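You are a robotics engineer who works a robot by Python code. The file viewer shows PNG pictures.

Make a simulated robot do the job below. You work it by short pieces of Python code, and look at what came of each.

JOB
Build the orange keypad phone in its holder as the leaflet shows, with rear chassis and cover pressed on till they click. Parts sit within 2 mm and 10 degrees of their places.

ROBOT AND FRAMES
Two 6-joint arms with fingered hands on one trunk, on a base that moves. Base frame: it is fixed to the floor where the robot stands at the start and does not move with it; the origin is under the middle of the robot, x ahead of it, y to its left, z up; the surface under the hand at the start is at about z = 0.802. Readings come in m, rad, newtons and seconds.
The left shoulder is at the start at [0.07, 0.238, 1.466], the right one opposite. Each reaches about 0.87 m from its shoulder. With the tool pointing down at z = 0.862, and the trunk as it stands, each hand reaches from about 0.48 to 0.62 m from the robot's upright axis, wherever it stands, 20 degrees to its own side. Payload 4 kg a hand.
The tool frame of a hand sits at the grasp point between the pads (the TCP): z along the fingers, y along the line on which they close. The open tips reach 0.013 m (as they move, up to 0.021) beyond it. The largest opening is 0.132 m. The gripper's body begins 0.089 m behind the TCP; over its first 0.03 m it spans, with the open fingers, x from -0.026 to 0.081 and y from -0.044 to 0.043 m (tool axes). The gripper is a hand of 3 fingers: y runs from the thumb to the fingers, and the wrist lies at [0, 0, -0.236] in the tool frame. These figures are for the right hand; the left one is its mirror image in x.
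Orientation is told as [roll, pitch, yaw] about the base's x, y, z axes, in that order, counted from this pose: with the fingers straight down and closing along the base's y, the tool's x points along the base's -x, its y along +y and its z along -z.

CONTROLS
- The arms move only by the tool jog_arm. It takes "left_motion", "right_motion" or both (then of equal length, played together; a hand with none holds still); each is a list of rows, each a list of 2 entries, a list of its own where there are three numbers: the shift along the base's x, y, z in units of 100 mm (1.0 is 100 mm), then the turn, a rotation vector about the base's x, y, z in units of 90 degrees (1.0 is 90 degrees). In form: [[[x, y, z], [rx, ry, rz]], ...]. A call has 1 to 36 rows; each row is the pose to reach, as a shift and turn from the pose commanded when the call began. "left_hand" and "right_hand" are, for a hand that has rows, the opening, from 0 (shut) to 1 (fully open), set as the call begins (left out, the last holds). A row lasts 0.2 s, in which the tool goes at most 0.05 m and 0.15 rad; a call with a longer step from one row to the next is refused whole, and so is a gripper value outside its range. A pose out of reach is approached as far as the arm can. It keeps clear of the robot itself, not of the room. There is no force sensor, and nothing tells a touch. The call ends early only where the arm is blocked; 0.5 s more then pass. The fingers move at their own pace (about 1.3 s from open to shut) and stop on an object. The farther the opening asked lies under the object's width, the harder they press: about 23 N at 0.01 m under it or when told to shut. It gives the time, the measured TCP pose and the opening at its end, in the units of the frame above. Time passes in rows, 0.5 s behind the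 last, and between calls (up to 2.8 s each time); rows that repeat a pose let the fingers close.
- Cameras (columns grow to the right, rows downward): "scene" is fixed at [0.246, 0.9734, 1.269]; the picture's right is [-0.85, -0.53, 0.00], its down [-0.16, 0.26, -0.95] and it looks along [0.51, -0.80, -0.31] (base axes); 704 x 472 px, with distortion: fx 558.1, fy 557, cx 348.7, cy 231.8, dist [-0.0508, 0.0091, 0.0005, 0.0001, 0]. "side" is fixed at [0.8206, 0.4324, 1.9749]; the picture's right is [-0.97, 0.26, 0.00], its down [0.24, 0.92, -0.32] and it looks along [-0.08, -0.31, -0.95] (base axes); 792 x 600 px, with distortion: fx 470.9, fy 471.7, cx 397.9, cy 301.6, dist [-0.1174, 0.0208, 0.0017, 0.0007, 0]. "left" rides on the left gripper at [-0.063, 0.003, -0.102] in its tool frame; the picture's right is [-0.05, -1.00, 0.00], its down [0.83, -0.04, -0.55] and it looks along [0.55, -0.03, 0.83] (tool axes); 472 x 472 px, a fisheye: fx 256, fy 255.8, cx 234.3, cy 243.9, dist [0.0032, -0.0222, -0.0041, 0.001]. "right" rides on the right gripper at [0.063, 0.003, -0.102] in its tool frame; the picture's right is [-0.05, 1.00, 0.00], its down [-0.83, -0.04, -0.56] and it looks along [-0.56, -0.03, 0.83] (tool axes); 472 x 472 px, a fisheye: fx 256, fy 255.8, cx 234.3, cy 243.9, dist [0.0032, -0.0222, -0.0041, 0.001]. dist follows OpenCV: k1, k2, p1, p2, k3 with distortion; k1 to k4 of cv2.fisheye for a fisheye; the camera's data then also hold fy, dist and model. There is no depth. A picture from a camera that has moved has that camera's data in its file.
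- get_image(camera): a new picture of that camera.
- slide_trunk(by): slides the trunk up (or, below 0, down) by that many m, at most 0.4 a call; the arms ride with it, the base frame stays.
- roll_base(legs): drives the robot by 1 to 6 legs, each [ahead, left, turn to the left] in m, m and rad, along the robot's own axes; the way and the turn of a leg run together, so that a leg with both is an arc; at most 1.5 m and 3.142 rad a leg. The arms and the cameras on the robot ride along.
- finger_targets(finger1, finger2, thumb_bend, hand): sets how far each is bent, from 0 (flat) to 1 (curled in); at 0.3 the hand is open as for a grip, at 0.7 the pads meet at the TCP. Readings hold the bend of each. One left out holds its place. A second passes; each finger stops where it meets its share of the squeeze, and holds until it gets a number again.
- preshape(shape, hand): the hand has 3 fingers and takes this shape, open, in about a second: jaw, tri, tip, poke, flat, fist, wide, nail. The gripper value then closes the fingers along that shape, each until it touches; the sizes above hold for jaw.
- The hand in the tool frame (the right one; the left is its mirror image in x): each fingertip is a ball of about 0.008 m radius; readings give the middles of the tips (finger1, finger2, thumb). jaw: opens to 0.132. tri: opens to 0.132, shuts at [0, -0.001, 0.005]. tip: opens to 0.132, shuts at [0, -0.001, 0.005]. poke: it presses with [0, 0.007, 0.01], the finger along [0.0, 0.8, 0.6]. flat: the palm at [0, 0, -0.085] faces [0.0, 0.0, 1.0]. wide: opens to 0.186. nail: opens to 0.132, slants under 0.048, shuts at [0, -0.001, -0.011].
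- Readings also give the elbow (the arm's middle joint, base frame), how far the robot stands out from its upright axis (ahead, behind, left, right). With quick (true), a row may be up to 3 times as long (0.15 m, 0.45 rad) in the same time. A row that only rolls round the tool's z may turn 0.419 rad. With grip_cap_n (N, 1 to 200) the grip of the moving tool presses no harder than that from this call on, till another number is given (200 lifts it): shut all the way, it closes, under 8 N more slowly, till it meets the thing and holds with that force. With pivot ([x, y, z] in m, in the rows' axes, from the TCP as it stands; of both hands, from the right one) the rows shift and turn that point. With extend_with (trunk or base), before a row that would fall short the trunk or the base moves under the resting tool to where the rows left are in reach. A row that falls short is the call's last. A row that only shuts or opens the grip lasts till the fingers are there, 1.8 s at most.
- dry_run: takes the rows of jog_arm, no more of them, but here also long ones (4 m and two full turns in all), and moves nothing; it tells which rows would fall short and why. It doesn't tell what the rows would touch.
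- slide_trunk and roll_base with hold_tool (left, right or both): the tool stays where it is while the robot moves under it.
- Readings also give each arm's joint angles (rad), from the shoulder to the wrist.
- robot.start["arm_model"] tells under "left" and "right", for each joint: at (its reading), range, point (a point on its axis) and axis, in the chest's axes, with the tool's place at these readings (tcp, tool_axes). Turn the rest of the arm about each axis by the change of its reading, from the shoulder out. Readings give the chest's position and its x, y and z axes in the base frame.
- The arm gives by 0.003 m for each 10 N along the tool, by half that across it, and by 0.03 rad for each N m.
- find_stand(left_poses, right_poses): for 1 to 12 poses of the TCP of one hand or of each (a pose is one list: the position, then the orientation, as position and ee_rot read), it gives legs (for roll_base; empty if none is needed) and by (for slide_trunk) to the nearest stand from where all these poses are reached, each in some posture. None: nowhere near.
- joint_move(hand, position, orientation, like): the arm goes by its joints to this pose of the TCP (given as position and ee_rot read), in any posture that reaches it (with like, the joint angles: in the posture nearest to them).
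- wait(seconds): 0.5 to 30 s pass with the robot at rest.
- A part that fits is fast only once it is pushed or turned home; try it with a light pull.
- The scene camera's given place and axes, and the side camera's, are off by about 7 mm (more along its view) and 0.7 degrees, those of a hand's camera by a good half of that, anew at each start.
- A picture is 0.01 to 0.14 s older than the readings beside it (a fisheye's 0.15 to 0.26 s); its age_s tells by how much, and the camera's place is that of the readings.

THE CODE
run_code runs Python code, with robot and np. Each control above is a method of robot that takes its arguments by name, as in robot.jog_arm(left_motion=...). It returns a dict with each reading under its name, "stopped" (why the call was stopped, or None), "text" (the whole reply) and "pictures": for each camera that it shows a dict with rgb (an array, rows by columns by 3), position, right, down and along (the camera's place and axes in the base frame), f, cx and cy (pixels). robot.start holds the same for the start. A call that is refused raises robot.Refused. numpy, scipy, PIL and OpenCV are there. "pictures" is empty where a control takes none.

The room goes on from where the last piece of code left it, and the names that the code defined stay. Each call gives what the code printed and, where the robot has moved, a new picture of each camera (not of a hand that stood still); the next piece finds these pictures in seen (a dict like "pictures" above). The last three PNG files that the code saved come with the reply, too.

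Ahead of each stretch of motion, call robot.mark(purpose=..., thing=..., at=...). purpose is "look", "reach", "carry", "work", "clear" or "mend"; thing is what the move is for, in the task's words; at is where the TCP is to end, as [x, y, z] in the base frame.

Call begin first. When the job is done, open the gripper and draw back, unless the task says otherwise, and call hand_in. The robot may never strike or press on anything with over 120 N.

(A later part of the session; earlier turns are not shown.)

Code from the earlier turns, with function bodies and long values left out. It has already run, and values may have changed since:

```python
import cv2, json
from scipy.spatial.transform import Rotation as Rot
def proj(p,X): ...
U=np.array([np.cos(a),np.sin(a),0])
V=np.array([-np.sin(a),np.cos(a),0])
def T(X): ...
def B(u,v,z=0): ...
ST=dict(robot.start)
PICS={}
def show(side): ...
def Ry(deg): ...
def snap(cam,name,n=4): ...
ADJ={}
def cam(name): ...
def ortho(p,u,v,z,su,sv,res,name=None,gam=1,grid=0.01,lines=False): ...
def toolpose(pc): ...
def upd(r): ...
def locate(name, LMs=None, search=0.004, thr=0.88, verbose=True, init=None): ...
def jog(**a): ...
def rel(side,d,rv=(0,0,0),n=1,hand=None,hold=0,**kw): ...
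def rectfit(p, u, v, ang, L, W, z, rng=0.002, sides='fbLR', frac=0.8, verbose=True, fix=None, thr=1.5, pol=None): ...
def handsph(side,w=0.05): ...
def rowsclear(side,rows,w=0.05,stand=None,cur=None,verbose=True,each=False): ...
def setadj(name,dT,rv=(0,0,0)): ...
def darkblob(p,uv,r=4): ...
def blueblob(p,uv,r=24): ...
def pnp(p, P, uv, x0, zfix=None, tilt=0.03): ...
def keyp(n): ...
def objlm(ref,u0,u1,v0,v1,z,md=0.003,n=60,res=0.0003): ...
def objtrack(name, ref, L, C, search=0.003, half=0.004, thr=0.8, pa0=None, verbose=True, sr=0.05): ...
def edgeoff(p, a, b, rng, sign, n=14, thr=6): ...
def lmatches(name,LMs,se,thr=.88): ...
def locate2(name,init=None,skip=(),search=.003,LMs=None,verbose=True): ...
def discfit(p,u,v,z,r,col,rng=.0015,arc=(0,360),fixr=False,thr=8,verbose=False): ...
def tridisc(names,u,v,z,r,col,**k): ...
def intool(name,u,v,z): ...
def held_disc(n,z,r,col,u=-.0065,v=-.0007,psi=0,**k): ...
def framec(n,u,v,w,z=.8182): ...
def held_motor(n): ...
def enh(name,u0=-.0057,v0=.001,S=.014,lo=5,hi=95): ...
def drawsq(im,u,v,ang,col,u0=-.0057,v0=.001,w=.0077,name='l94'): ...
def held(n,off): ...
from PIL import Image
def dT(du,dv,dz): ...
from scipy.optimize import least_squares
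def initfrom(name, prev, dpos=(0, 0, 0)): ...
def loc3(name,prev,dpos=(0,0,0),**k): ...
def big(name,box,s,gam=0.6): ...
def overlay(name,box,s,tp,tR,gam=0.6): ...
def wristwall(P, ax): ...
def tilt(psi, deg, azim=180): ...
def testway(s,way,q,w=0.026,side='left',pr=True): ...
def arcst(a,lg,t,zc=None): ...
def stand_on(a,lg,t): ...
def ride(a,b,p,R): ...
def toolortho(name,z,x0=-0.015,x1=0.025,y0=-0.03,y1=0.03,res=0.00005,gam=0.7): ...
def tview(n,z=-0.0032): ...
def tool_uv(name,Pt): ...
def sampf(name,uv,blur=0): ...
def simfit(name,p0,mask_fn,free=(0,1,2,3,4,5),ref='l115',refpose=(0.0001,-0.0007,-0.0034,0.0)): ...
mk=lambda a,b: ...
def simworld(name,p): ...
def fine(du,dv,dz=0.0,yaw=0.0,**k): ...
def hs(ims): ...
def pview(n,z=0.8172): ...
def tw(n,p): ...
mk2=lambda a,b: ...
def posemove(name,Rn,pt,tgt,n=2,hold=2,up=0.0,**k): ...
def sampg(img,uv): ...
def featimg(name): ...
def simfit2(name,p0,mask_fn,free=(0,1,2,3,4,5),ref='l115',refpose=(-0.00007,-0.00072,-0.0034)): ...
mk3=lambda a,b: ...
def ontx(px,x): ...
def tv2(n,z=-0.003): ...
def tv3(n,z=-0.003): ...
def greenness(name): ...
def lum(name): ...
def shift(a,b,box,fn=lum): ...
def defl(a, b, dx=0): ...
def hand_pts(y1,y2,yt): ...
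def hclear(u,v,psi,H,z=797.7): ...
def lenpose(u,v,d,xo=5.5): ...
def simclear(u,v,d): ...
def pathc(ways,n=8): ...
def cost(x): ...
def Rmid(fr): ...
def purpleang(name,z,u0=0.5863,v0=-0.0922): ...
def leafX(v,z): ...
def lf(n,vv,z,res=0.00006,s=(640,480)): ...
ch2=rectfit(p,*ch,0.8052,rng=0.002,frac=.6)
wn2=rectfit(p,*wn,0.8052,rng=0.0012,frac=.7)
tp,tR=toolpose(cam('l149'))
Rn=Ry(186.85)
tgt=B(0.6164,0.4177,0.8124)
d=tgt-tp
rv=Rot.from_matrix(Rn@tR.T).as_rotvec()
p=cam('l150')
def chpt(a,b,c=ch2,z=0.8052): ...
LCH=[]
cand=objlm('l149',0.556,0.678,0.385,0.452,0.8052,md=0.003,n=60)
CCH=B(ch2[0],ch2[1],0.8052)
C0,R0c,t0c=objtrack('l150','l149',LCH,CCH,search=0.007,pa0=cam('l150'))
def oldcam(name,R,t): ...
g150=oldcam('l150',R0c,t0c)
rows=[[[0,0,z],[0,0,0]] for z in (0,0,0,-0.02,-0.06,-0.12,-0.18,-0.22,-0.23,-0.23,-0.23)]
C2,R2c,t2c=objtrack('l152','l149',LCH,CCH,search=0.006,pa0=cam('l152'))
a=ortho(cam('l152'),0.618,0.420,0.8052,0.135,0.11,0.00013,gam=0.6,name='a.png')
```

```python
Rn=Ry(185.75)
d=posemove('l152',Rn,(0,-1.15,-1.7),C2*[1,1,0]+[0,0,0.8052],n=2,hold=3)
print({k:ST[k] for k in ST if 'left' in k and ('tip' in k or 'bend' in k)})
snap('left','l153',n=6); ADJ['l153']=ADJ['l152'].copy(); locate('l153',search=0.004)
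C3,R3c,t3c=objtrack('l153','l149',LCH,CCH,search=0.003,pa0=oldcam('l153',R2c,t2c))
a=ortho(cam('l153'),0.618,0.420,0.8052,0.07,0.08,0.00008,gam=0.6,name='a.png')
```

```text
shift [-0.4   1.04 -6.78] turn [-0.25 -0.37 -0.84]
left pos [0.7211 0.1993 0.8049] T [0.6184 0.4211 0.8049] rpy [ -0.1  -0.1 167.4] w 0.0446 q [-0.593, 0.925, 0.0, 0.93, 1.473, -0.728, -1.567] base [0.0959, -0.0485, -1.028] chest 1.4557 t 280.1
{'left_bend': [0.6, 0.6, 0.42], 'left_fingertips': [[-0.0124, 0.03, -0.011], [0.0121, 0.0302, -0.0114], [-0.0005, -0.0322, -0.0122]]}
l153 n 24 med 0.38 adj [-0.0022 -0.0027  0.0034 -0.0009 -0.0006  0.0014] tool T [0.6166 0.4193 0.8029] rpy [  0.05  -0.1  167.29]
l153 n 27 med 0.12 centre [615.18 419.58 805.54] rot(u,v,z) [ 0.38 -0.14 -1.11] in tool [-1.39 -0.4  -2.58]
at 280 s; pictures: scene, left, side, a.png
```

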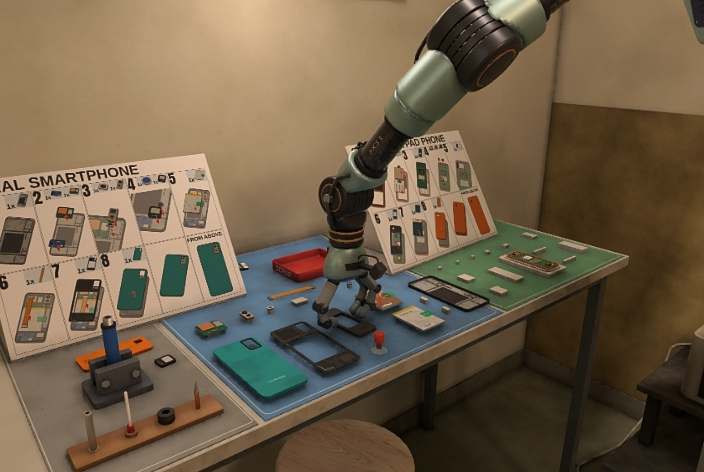

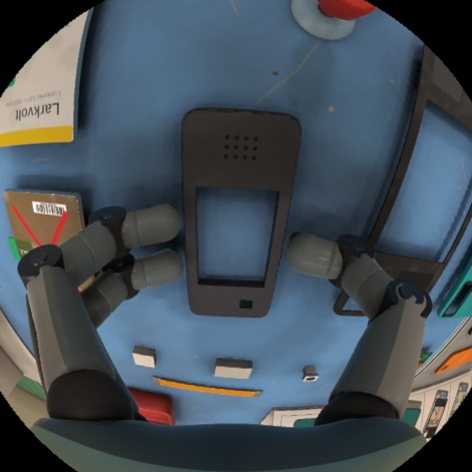

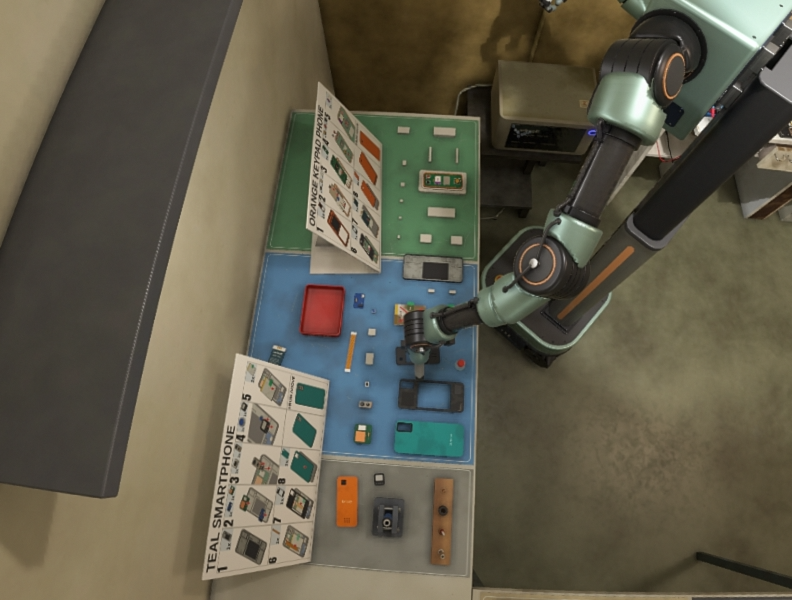

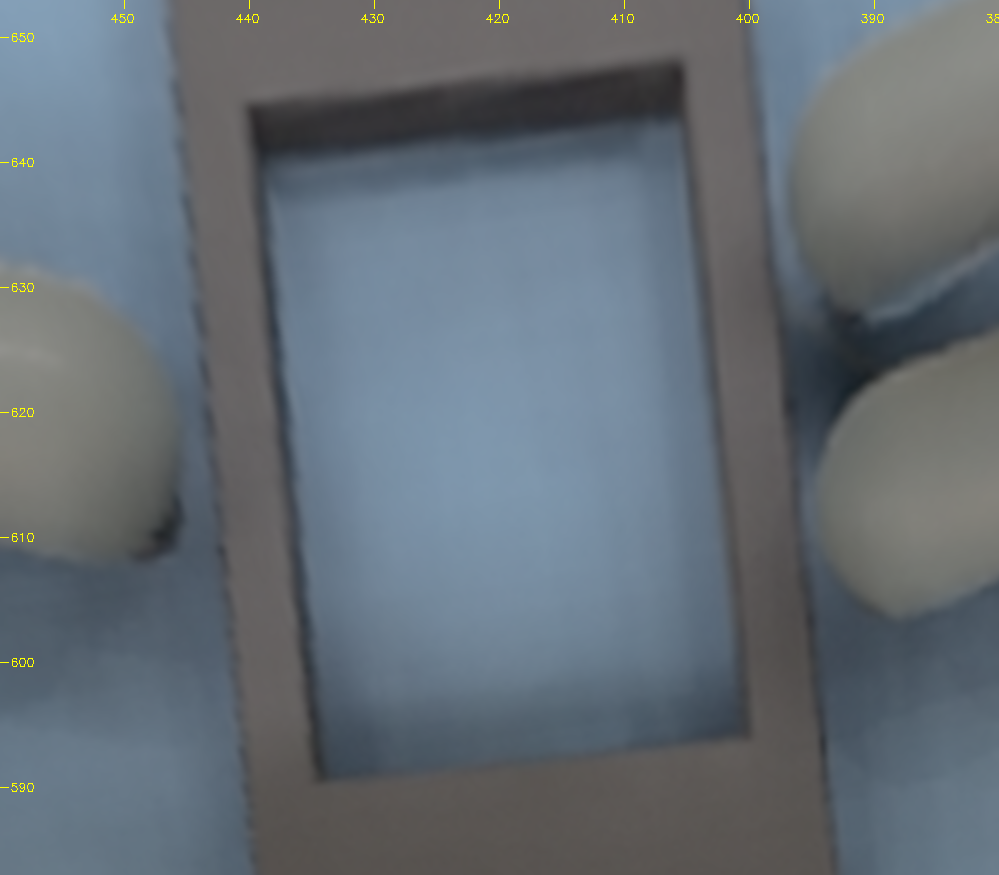

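```python
rows=[[((dT(-0.0006,-0.0003,0)+[0,0,-0.008*f])/0.1).tolist(),[0,0,0]] for f in (0.4,0.75,1,1)]
r=jog(left_motion=rows); show('left')
print({k:ST[k] for k in ST if 'left' in k and ('tip' in k or 'bend' in k)})
r=rel('left',[0,0,0],n=1,hand=0.24,hold=3,grip_cap_n=12)
print({k:ST[k] for k in ST if 'left' in k and ('tip' in k or 'bend' in k)})
snap('left','l154',n=6); ADJ['l154']=ADJ['l153'].copy(); locate('l154',search=0.004)
C4,R4c,t4c=objtrack('l154','l149',LCH,CCH,search=0.004,pa0=oldcam('l154',R3c,t3c))
a=ortho(cam('l154'),0.618,0.420,0.8052,0.07,0.08,0.00008,gam=0.6,name='a.png')
```

```text
left pos [0.72  0.198 0.798] T [0.6178 0.4195 0.798 ] rpy [  0.1  -0.1 167.4] w 0.0448 q [-0.552, 0.901, 0.0, 0.885, 1.457, -0.738, -1.599] base [0.0959, -0.0485, -1.028] chest 1.4567 t 281.2
{'left_bend': [0.6, 0.6, 0.42], 'left_fingertips': [[-0.0117, 0.0303, -0.0119], [0.0116, 0.0312, -0.0119], [-0.0005, -0.0322, -0.0122]]}
left pos [0.7203 0.1977 0.7979] T [0.6182 0.4193 0.7979] rpy [  0.1  -0.1 167.4] w 0.0417 q [-0.553, 0.901, 0.0, 0.887, 1.457, -0.737, -1.597] base [0.0959, -0.0485, -1.028] chest 1.4565 t 282.2
{'left_bend': [0.62, 0.62, 0.46], 'left_fingertips': [[-0.012, 0.0295, -0.0121], [0.012, 0.0295, -0.0113], [-0.0007, -0.0273, -0.0133]]}
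l154 n 21 med 0.32 adj [-0.0007 -0.0007  0.0022 -0.0036  0.004   0.0021] tool T [0.6169 0.4178 0.7968] rpy [  0.35  -0.09 167.2 ]
l154 n 26 med 0.13 centre [615.7  417.72 805.19] rot(u,v,z) [ 0.12 -0.37 -0.87] in tool [-1.23  0.   -8.38]
at 282 s; pictures: scene, left, side, a.png
```

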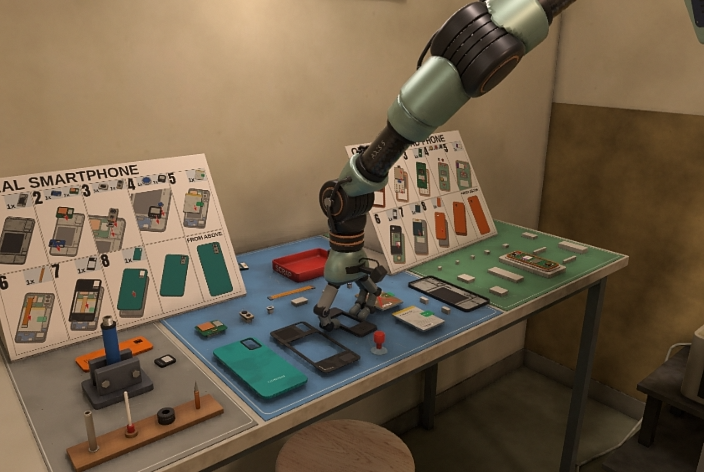

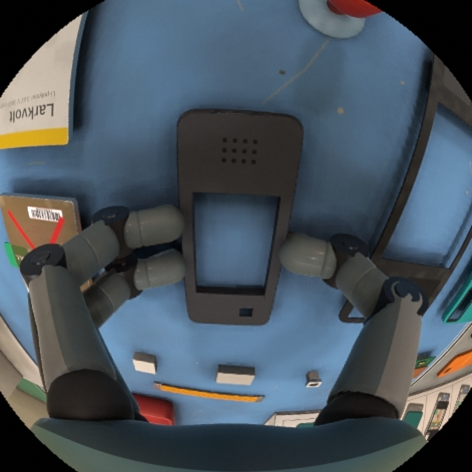

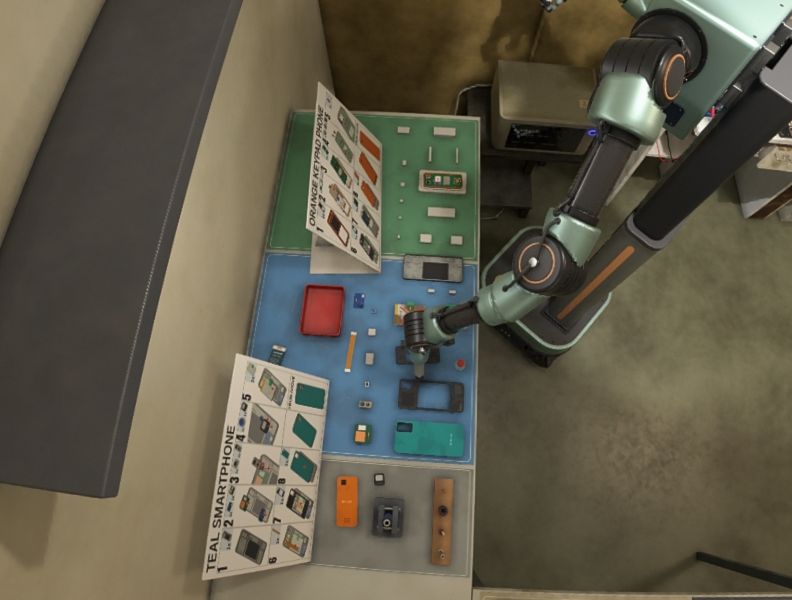

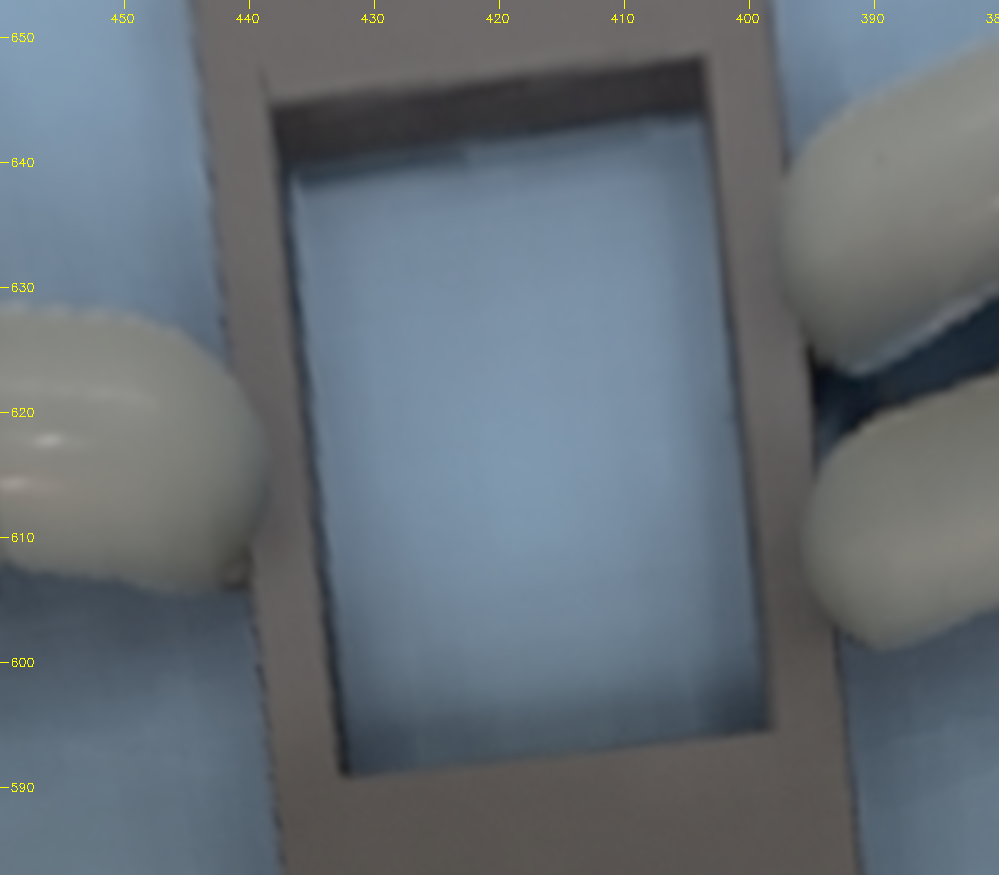

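```python
robot.mark(purpose='carry',thing='rear chassis',at=B(0.5713,-0.0932,0.815).tolist())
r=rel('left',[0,0,0.009],n=2,hold=2)
print({k:ST[k] for k in ST if 'left' in k and ('tip' in k or 'bend' in k)})
snap('left','l155',n=6); ADJ['l155']=ADJ['l153'].copy(); locate('l155',search=0.004)
g154=oldcam('l154',R4c,t4c)
C5,R5c,t5c=objtrack('l155','l149',LCH,CCH,search=0.006,pa0=g154)
a=np.hstack([cv2.resize(PICS[n]['rgb'][95:335,140:340],None,fx=3,fy=3,interpolation=cv2.INTER_LANCZOS4) for n in('l154','l155')]); Image.fromarray((255*(a/255)**.6).astype(np.uint8)).save('a.png')
```

```text
left pos [0.7205 0.197  0.8049] T [0.6186 0.4187 0.8049] rpy [ -0.1  -0.1 167.4] w 0.0393 q [-0.6, 0.929, 0.0, 0.939, 1.471, -0.728, -1.557] base [0.0959, -0.0485, -1.028] chest 1.4574 t 283.3
{'left_bend': [0.62, 0.62, 0.47], 'left_fingertips': [[-0.0122, 0.0275, -0.0106], [0.0122, 0.0281, -0.0111], [-0.0004, -0.0276, -0.0116]]}
l155 n 22 med 0.33 adj [-0.0015 -0.0012  0.0016 -0.0048  0.0024 -0.0024] tool T [0.6166 0.4187 0.8045] rpy [  0.1   -0.34 167.12]
l155 n 23 med 0.08 centre [615.45 417.95 809.92] rot(u,v,z) [ 4.18  0.76 -0.53] in tool [-1.29  0.68 -5.38]
at 283 s; pictures: scene, left, side, a.png
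```

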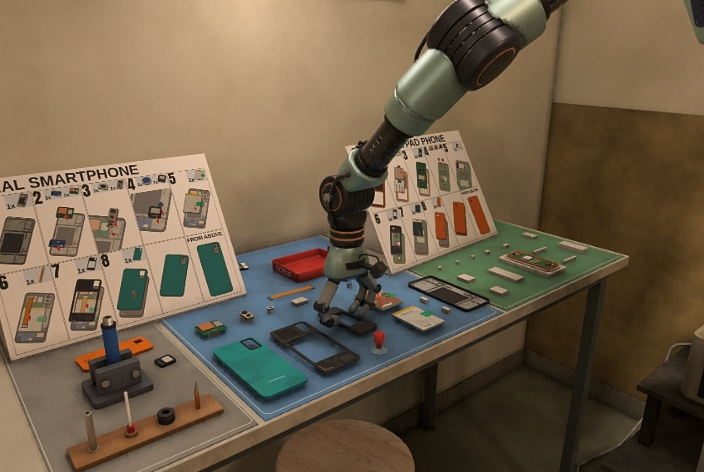

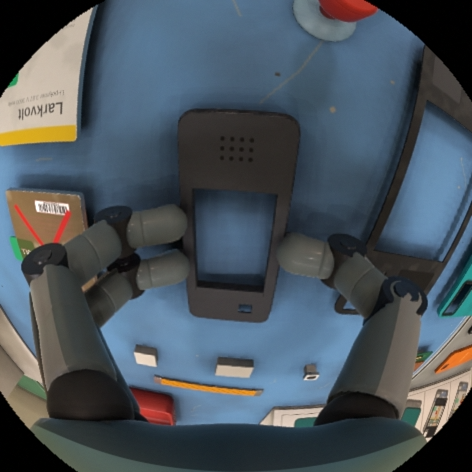

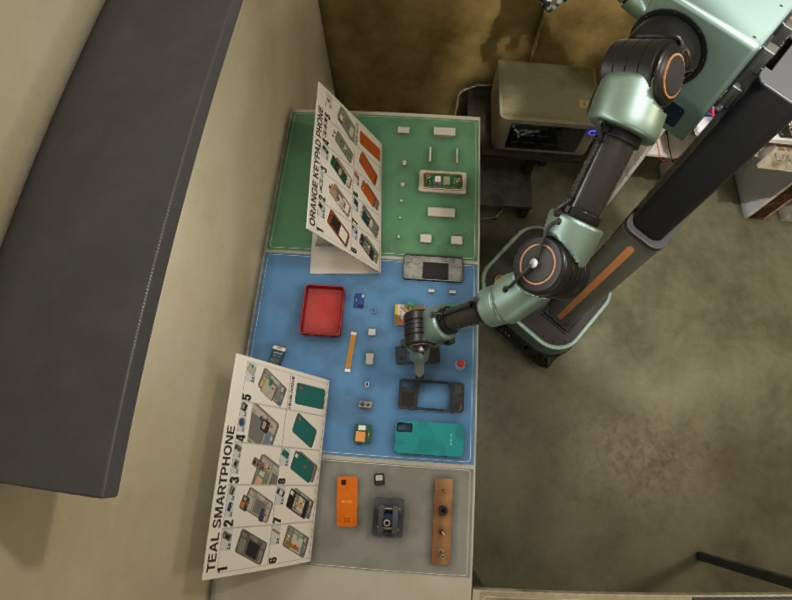

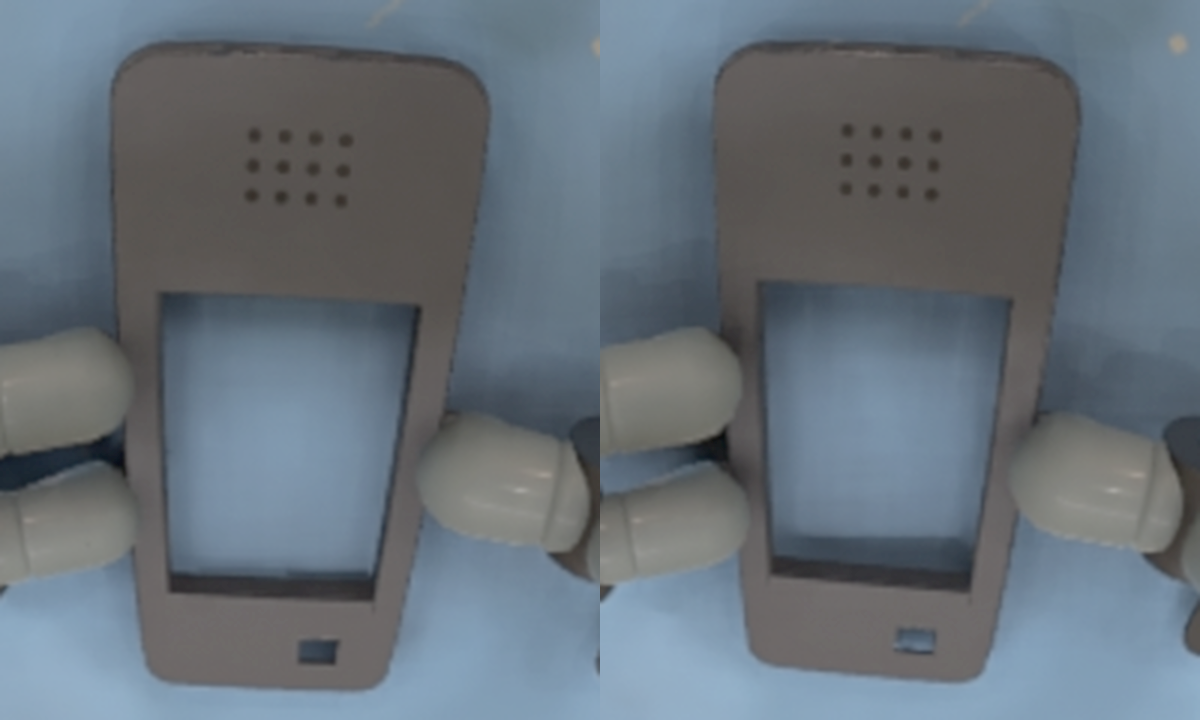

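```python
r=rel('left',[0,0,0.003],n=3,hold=3)
print({k:ST[k] for k in ST if 'left' in k and ('tip' in k or 'bend' in k)})
snap('left','l156',n=6); ADJ['l156']=ADJ['l155'].copy(); locate('l156',search=0.004)
g155=oldcam('l155',R5c,t5c)
C6,R6c,t6c=objtrack('l156','l149',LCH,CCH,search=0.004,pa0=g155)
a=np.hstack([cv2.resize(PICS[n]['rgb'][95:335,140:340],None,fx=3,fy=3,interpolation=cv2.INTER_LANCZOS4) for n in('l155','l156')]); Image.fromarray((255*(a/255)**.6).astype(np.uint8)).save('a.png')
```

```text
left pos [0.7205 0.1987 0.8098] T [0.618  0.4203 0.8098] rpy [ -0.1  -0.1 167.4] w 0.0384 q [-0.621, 0.942, 0.0, 0.96, 1.482, -0.723, -1.545] base [0.0959, -0.0485, -1.028] chest 1.4574 t 284.6
{'left_bend': [0.62, 0.62, 0.47], 'left_fingertips': [[-0.0122, 0.0275, -0.0106], [0.0122, 0.0281, -0.0111], [-0.0006, -0.0264, -0.0116]]}
l156 n 21 med 0.29 adj [-0.001  -0.0014  0.0023 -0.0023  0.0011 -0.0008] tool T [0.6171 0.4188 0.8081] rpy [  0.1   -0.15 167.21]
l156 n 23 med 0.12 centre [616.   418.34 811.6 ] rot(u,v,z) [ 1.44  0.23 -0.58] in tool [-1.15  0.39 -3.49]
at 285 s; pictures: scene, left, side, a.png
```

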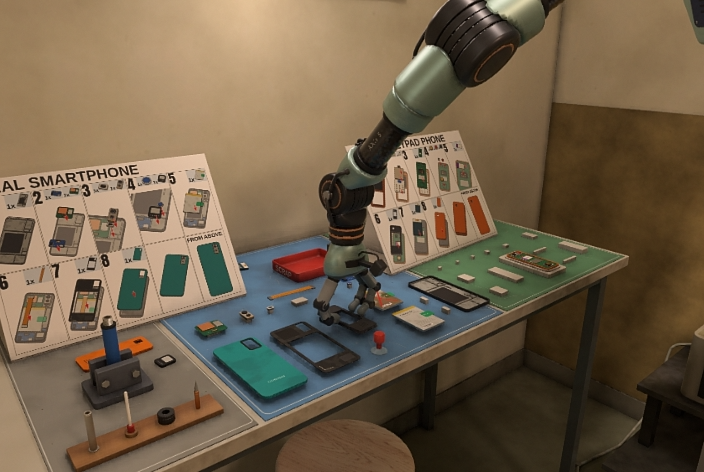

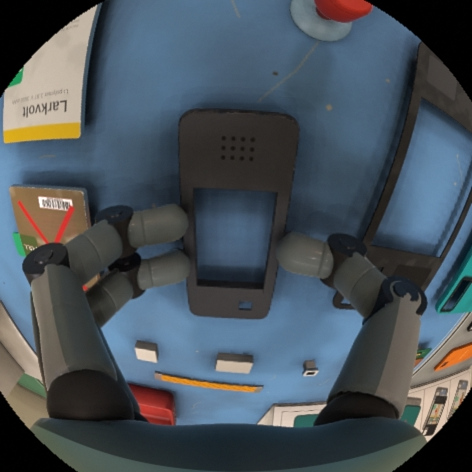

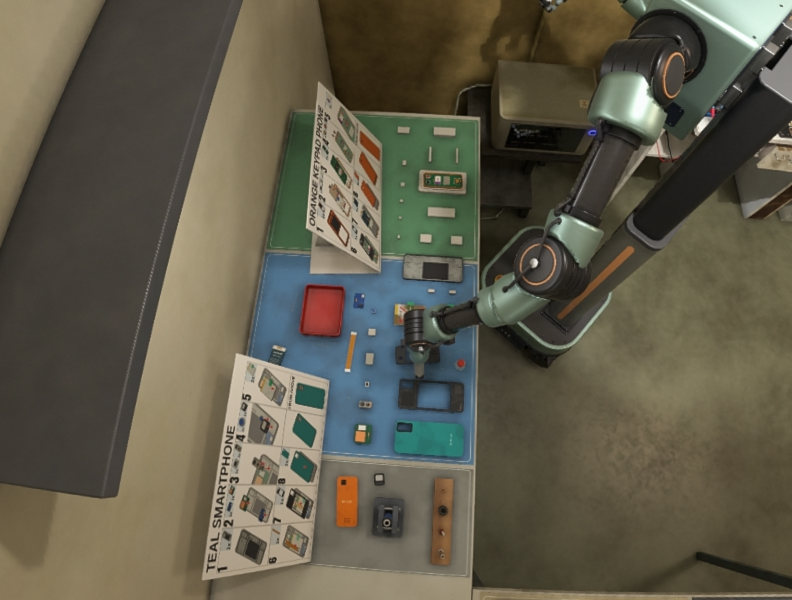

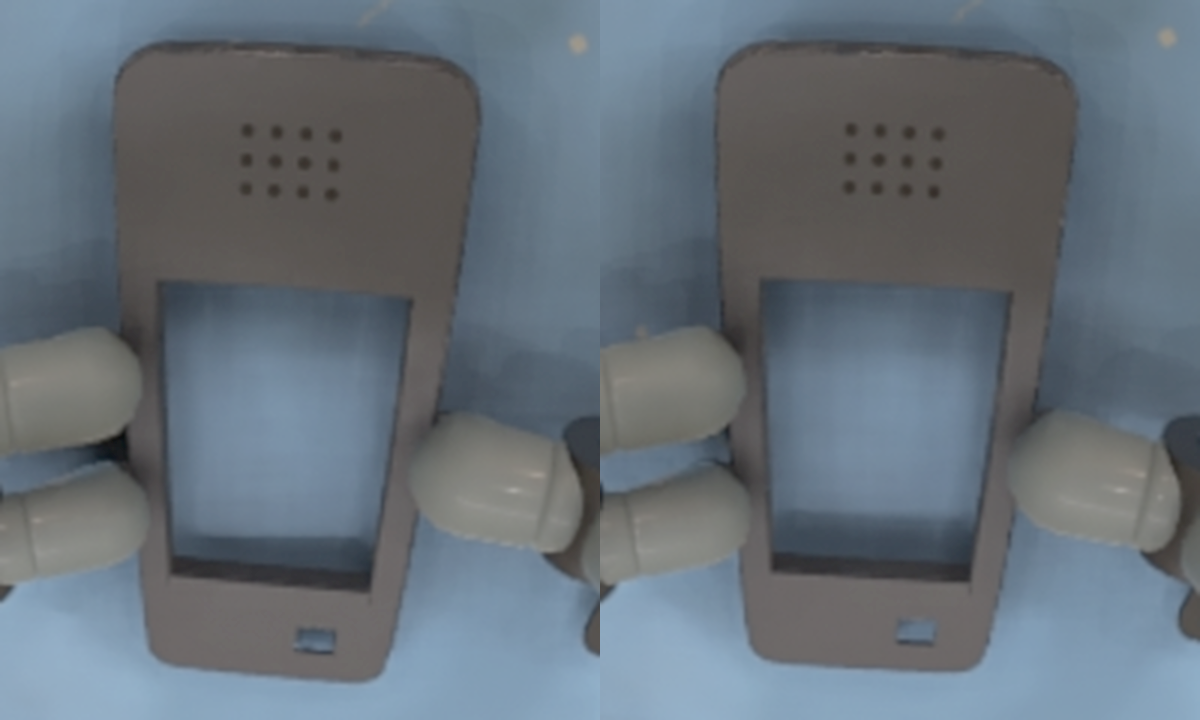

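```python
robot.mark(purpose='mend',thing='rear chassis',at=B(0.6168,0.419,0.798).tolist())
r=rel('left',[0,0,-0.0065],n=2,hold=0)
print({k:ST[k] for k in ST if 'left' in k and ('tip' in k or 'bend' in k)})
r=rel('left',[0,0,0],n=1,hand=0.35,hold=2)
print({k:ST[k] for k in ST if 'left' in k and ('tip' in k or 'bend' in k)})
snap('left','l157',n=8); ADJ['l157']=ADJ['l153'].copy(); locate('l157',search=0.004)
C7,R7c,t7c=objtrack('l157','l149',LCH,CCH,search=0.005,pa0=oldcam('l157',R4c,t4c))
a=ortho(cam('l157'),0.618,0.420,0.8052,0.07,0.08,0.00008,gam=0.6,name='a.png')
```

```text
left pos [0.7211 0.1976 0.8051] T [0.6189 0.4194 0.8051] rpy [  0.1  -0.1 167.4] w 0.0378 q [-0.588, 0.922, 0.0, 0.923, 1.473, -0.73, -1.573] base [0.0959, -0.0485, -1.028] chest 1.4551 t 285.4
{'left_bend': [0.62, 0.62, 0.47], 'left_fingertips': [[-0.0118, 0.0269, -0.0102], [0.0123, 0.0275, -0.0112], [-0.0006, -0.0264, -0.0116]]}
left pos [0.721  0.198  0.8017] T [0.6187 0.4198 0.8017] rpy [ -0.1  -0.1 167.5] w 0.0443 q [-0.585, 0.918, 0.0, 0.922, 1.466, -0.73, -1.571] base [0.0959, -0.0485, -1.028] chest 1.4562 t 286.7
{'left_bend': [0.6, 0.6, 0.42], 'left_fingertips': [[-0.0118, 0.0313, -0.0108], [0.012, 0.0313, -0.0102], [-0.0002, -0.0326, -0.0122]]}
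l157 n 21 med 0.42 adj [-0.0014 -0.0012  0.002  -0.0006  0.0034  0.0001] tool T [0.6161 0.419  0.8007] rpy [  0.25  -0.18 167.24]
l157 n 27 med 0.11 centre [615.44 418.5  805.21] rot(u,v,z) [ 0.22 -0.16 -0.66] in tool [-0.71  0.45 -4.46]
at 287 s; pictures: scene, left, side, a.png
```

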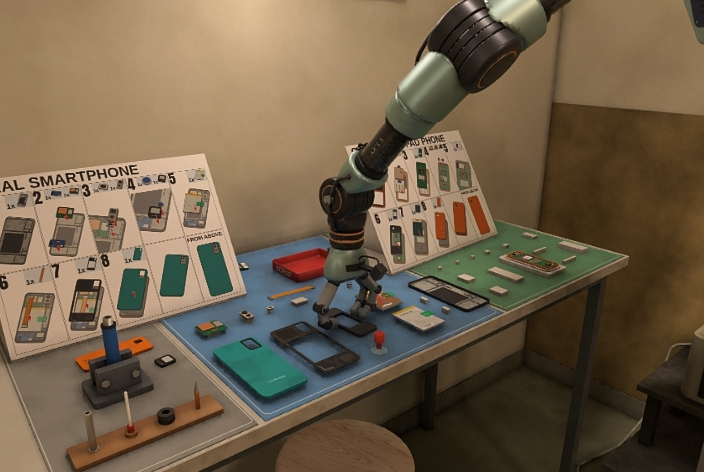

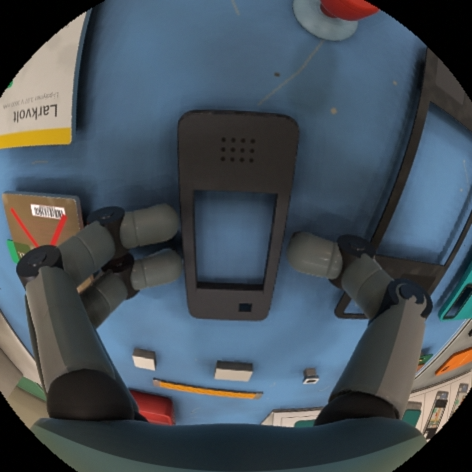

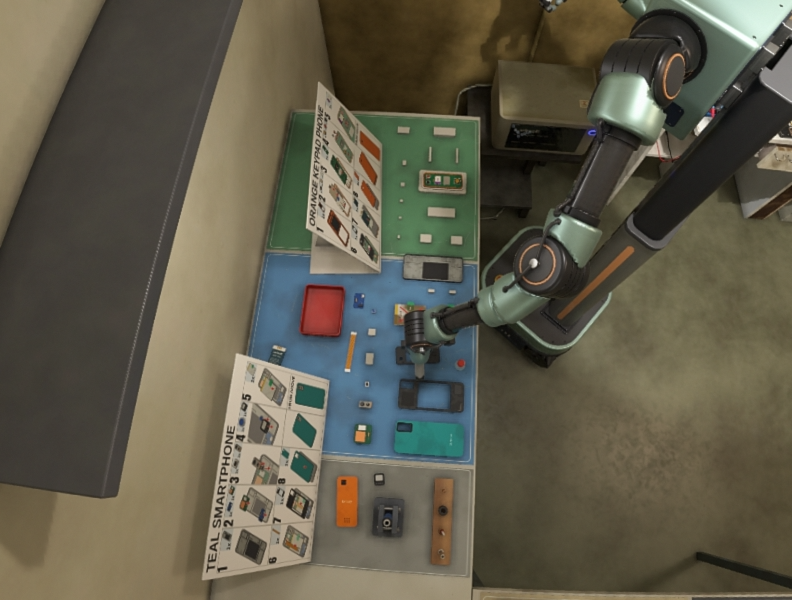

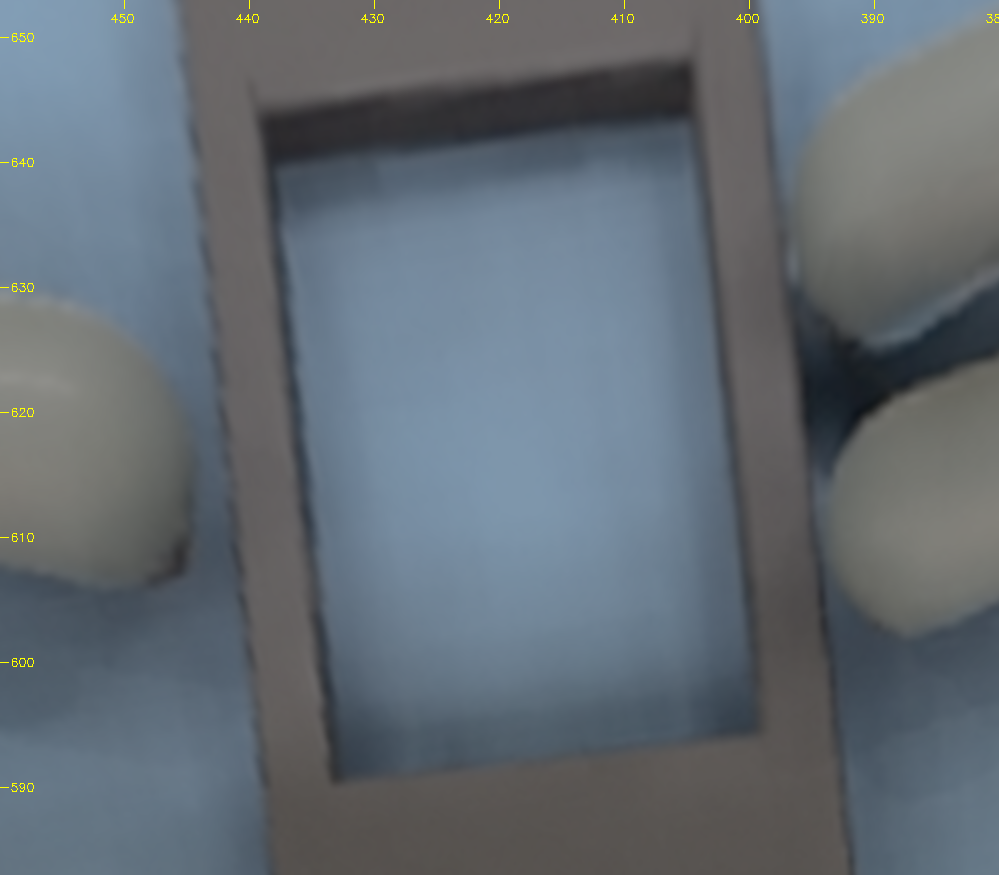

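```python
r=rel('left',[0,0,-0.0014],n=1,hold=0)
r=rel('left',[0,0,0],n=1,hand=0.26,hold=2,grip_cap_n=4)
print({k:ST[k] for k in ST if 'left' in k and ('tip' in k or 'bend' in k)})
snap('left','l158',n=6); ADJ['l158']=ADJ['l157'].copy(); locate('l158',search=0.004)
C8,R8c,t8c=objtrack('l158','l149',LCH,CCH,search=0.004,pa0=oldcam('l158',R7c,t7c))
robot.mark(purpose='carry',thing='rear chassis',at=B(0.5713,-0.0932,0.818).tolist())
r=rel('left',[0,0,0.006],n=2,hold=2)
print({k:ST[k] for k in ST if 'left' in k and ('tip' in k or 'bend' in k)})
snap('left','l159',n=6); ADJ['l159']=ADJ['l157'].copy(); locate('l159',search=0.004)
C9,R9c,t9c=objtrack('l159','l149',LCH,CCH,search=0.005,pa0=oldcam('l158',R8c,t8c))
a=np.hstack([cv2.resize(PICS[n]['rgb'][95:335,140:340],None,fx=3,fy=3,interpolation=cv2.INTER_LANCZOS4) for n in('l158','l159')]); Image.fromarray((255*(a/255)**.6).astype(np.uint8)).save('a.png')
```

```text
left pos [0.7216 0.1985 0.8025] T [0.6191 0.4205 0.8025] rpy [ -0.1  -0.1 167.4] w 0.0443 q [-0.574, 0.913, 0.0, 0.911, 1.463, -0.731, -1.578] base [0.0959, -0.0485, -1.028] chest 1.4562 t 287.5
left pos [0.7213 0.1984 0.803 ] T [0.6189 0.4203 0.803 ] rpy [ -0.1  -0.1 167.4] w 0.0409 q [-0.576, 0.913, 0.0, 0.913, 1.463, -0.731, -1.576] base [0.0959, -0.0485, -1.028] chest 1.4563 t 288.6
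{'left_bend': [0.62, 0.62, 0.46], 'left_fingertips': [[-0.0117, 0.0292, -0.0105], [0.0116, 0.0285, -0.0117], [0.0002, -0.0274, -0.0122]]}
l158 n 22 med 0.32 adj [-0.0017 -0.0024  0.0036 -0.0014  0.0041 -0.0001] tool T [0.6167 0.4189 0.8   ] rpy [  0.2   -0.11 167.22]
l158 n 28 med 0.19 centre [615.36 418.58 805.46] rot(u,v,z) [ 0.39 -0.24 -0.56] in tool [-1.35  0.16 -5.44]
left pos [0.7216 0.1972 0.8092] T [0.6196 0.4192 0.8092] rpy [ -0.1  -0.1 167.4] w 0.0393 q [-0.618, 0.937, 0.0, 0.955, 1.482, -0.721, -1.548] base [0.0959, -0.0485, -1.028] chest 1.4562 t 289.8
{'left_bend': [0.62, 0.62, 0.47], 'left_fingertips': [[-0.0118, 0.0283, -0.0105], [0.0117, 0.0273, -0.0102], [0.0002, -0.0274, -0.0122]]}
l159 n 21 med 0.31 adj [-0.002  -0.0023  0.0023 -0.0019  0.0025  0.0009] tool T [0.6159 0.4192 0.8066] rpy [  0.08  -0.16 167.22]
l159 n 24 med 0.19 centre [614.82 418.38 810.55] rot(u,v,z) [ 1.37  0.72 -0.27] in tool [-1.21  0.69 -3.92]
at 290 s; pictures: scene, left, side, a.png
```

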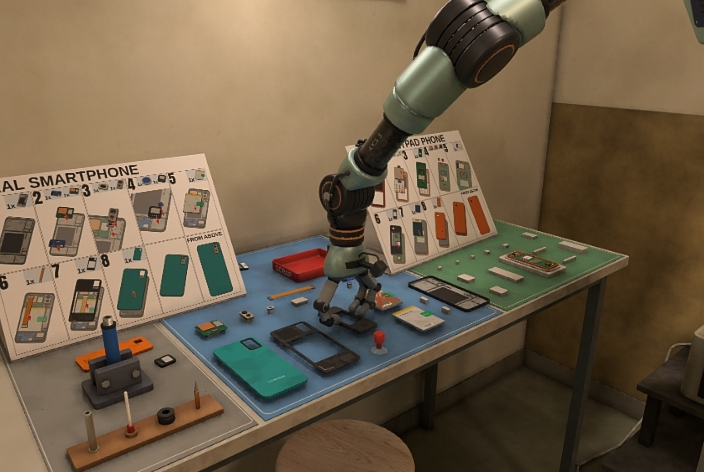

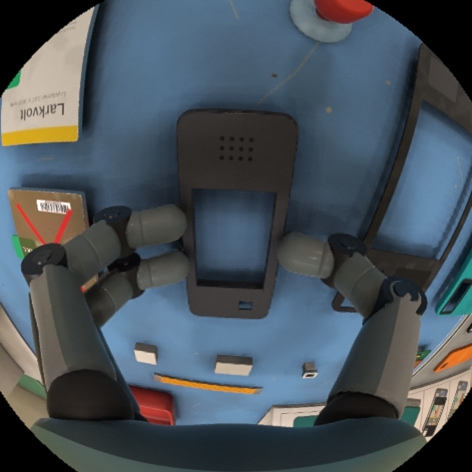

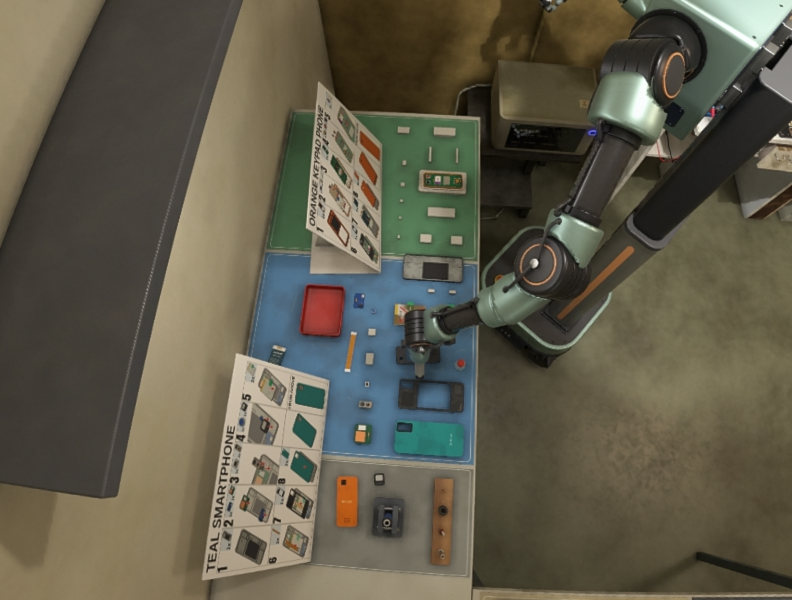

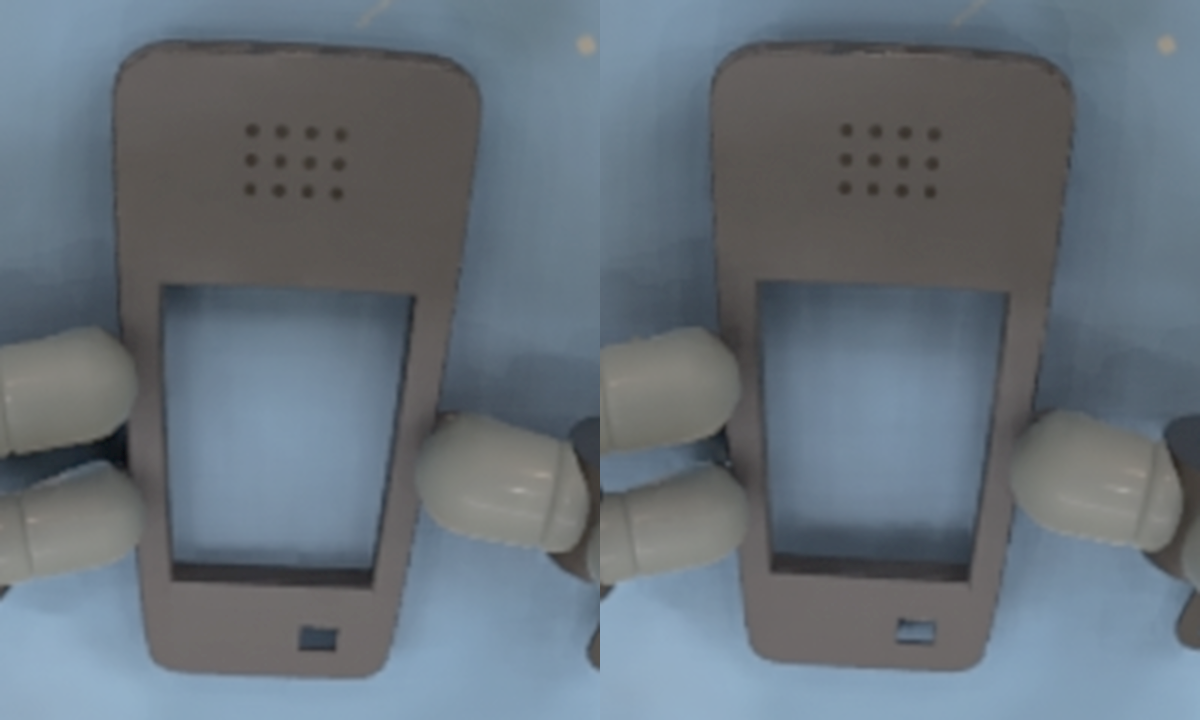

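```python
r=rel('left',[0,0,0.002],n=3,hold=3)
print({k:ST[k] for k in ST if 'left' in k and ('tip' in k or 'bend' in k)})
snap('left','l160',n=6); ADJ['l160']=ADJ['l159'].copy(); locate('l160',search=0.004)
C10,R10c,t10c=objtrack('l160','l149',LCH,CCH,search=0.004,pa0=oldcam('l159',R9c,t9c))
a=np.hstack([cv2.resize(PICS[n]['rgb'][95:335,140:340],None,fx=3,fy=3,interpolation=cv2.INTER_LANCZOS4) for n in('l159','l160')]); Image.fromarray((255*(a/255)**.6).astype(np.uint8)).save('a.png')
```

```text
left pos [0.7205 0.1989 0.8098] T [0.618  0.4205 0.8098] rpy [ -0.1  -0.1 167.4] w 0.0392 q [-0.632, 0.944, 0.0, 0.97, 1.485, -0.717, -1.538] base [0.0959, -0.0485, -1.028] chest 1.4562 t 291.1
{'left_bend': [0.62, 0.62, 0.47], 'left_fingertips': [[-0.0118, 0.0283, -0.0105], [0.0117, 0.0273, -0.0102], [0.0002, -0.0274, -0.0122]]}
l160 n 22 med 0.32 adj [-0.0012 -0.0025  0.003  -0.0018  0.0006  0.0001] tool T [0.6156 0.4189 0.8087] rpy [  0.1   -0.15 167.22]
l160 n 22 med 0.10 centre [614.51 418.11 812.35] rot(u,v,z) [ 1.84  0.67 -0.3 ] in tool [-1.21  0.64 -3.64]
at 291 s; pictures: scene, side, a.png
```

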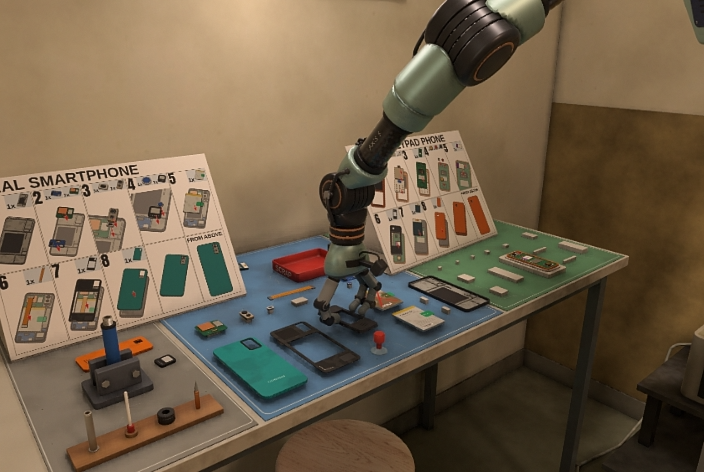

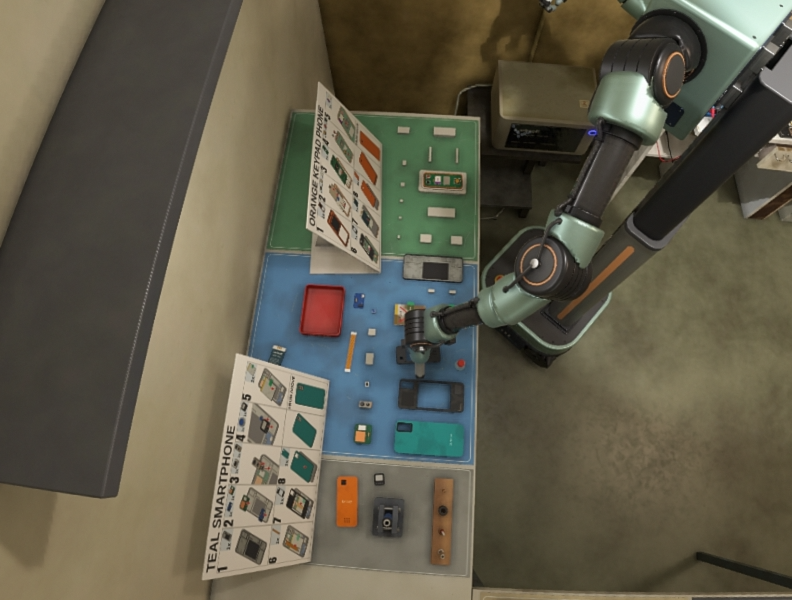

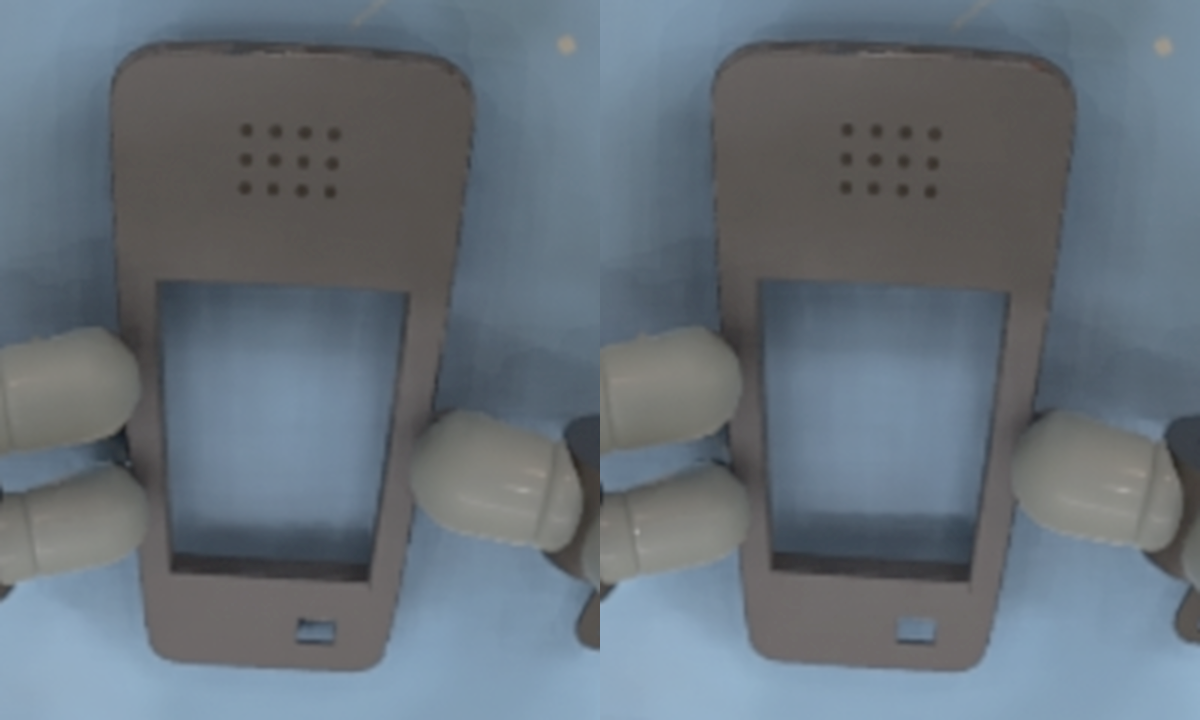

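```python
def rigid_in_tool(na,nb,Ra,ta,mask_fn,z=0.8052,c=ch2,verbose=True,step=0.0005,rngs=(0.056,0.0237)):
    # photometric: small rigid motion of the held part between two hand pictures (tool frame)
    a,b=np.meshgrid(np.arange(-rngs[0],rngs[0],step),np.arange(-rngs[1],rngs[1],step),indexing='ij'); M=mask_fn(a,b); a=a[M]; b=b[M]
    t=np.radians(c[2]); X=(c[0]+a*np.cos(t)-b*np.sin(t))[:,None]*U+(c[1]+a*np.sin(t)+b*np.cos(t))[:,None]*V+[0,0,z]
    Xw=X@Ra.T+ta; pa=cam(na); tp,tR=toolpose(pa); Ct=Ra@B(c[0],c[1],z)+ta
    def G(n): return cv2.GaussianBlur(np.log(PICS[n]['fl'].mean(2)+8).astype(np.float32),(0,0),0.7)
    from scipy.ndimage import map_coordinates
    ga,gb=G(na),G(nb); sm=lambda g,uv: map_coordinates(g,[uv[:,1],uv[:,0]],order=3,mode='nearest')
    fa=sm(ga,proj(pa,Xw))
    def f(x):
        Y=(Xw-Ct)@Rot.from_rotvec(tR@x[3:]*0.02).as_matrix().T+Ct+tR@x[:3]*0.001; fb=sm(gb,proj(pa,Y))
        A=np.c_[fa,np.ones(len(fa)),a,b,a*a,a*b]; return A@np.linalg.lstsq(A,fb,rcond=None)[0]-fb
    s=least_squares(f,np.zeros(6),loss='soft_l1',f_scale=0.02,diff_step=None,x_scale=1,jac='3-point',max_nfev=15)
    if verbose: print(na,nb,'shift in tool mm',s.x[:3].round(2),'rot deg',np.degrees(s.x[3:]*0.02).round(2))
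    return s.x
mch=lambda a,b:((a>-0.048)&(a<-0.033)&(abs(b)<0.008))|((a>0.039)&(a<0.050)&(b>0.004)&(b<0.015))|((abs(a+0.023)<0.002)&(abs(b)<0.019))|((abs(a-0.031)<0.002)&(abs(b)<0.019))|((abs(abs(b)-0.0175)<0.0015)&(a>-0.023)&(a<0.031))
rigid_in_tool('l159','l160',R9c,t9c,mch)
rigid_in_tool('l156','l160',R6c,t6c,mch)
rigid_in_tool('l158','l159',R8c,t8c,mch)
```

```text
l159 l160 shift in tool mm [-0.05 -0.09  0.12] rot deg [ 0.83  0.06 -0.03]
l156 l160 shift in tool mm [-0.03  0.21 -0.07] rot deg [ 0.76 -0.31 -0.32]
l158 l159 shift in tool mm [0.25 0.52 1.73] rot deg [ 1.93 -0.47 -0.35]
at 291 s; pictures: none, as the robot has not moved
```

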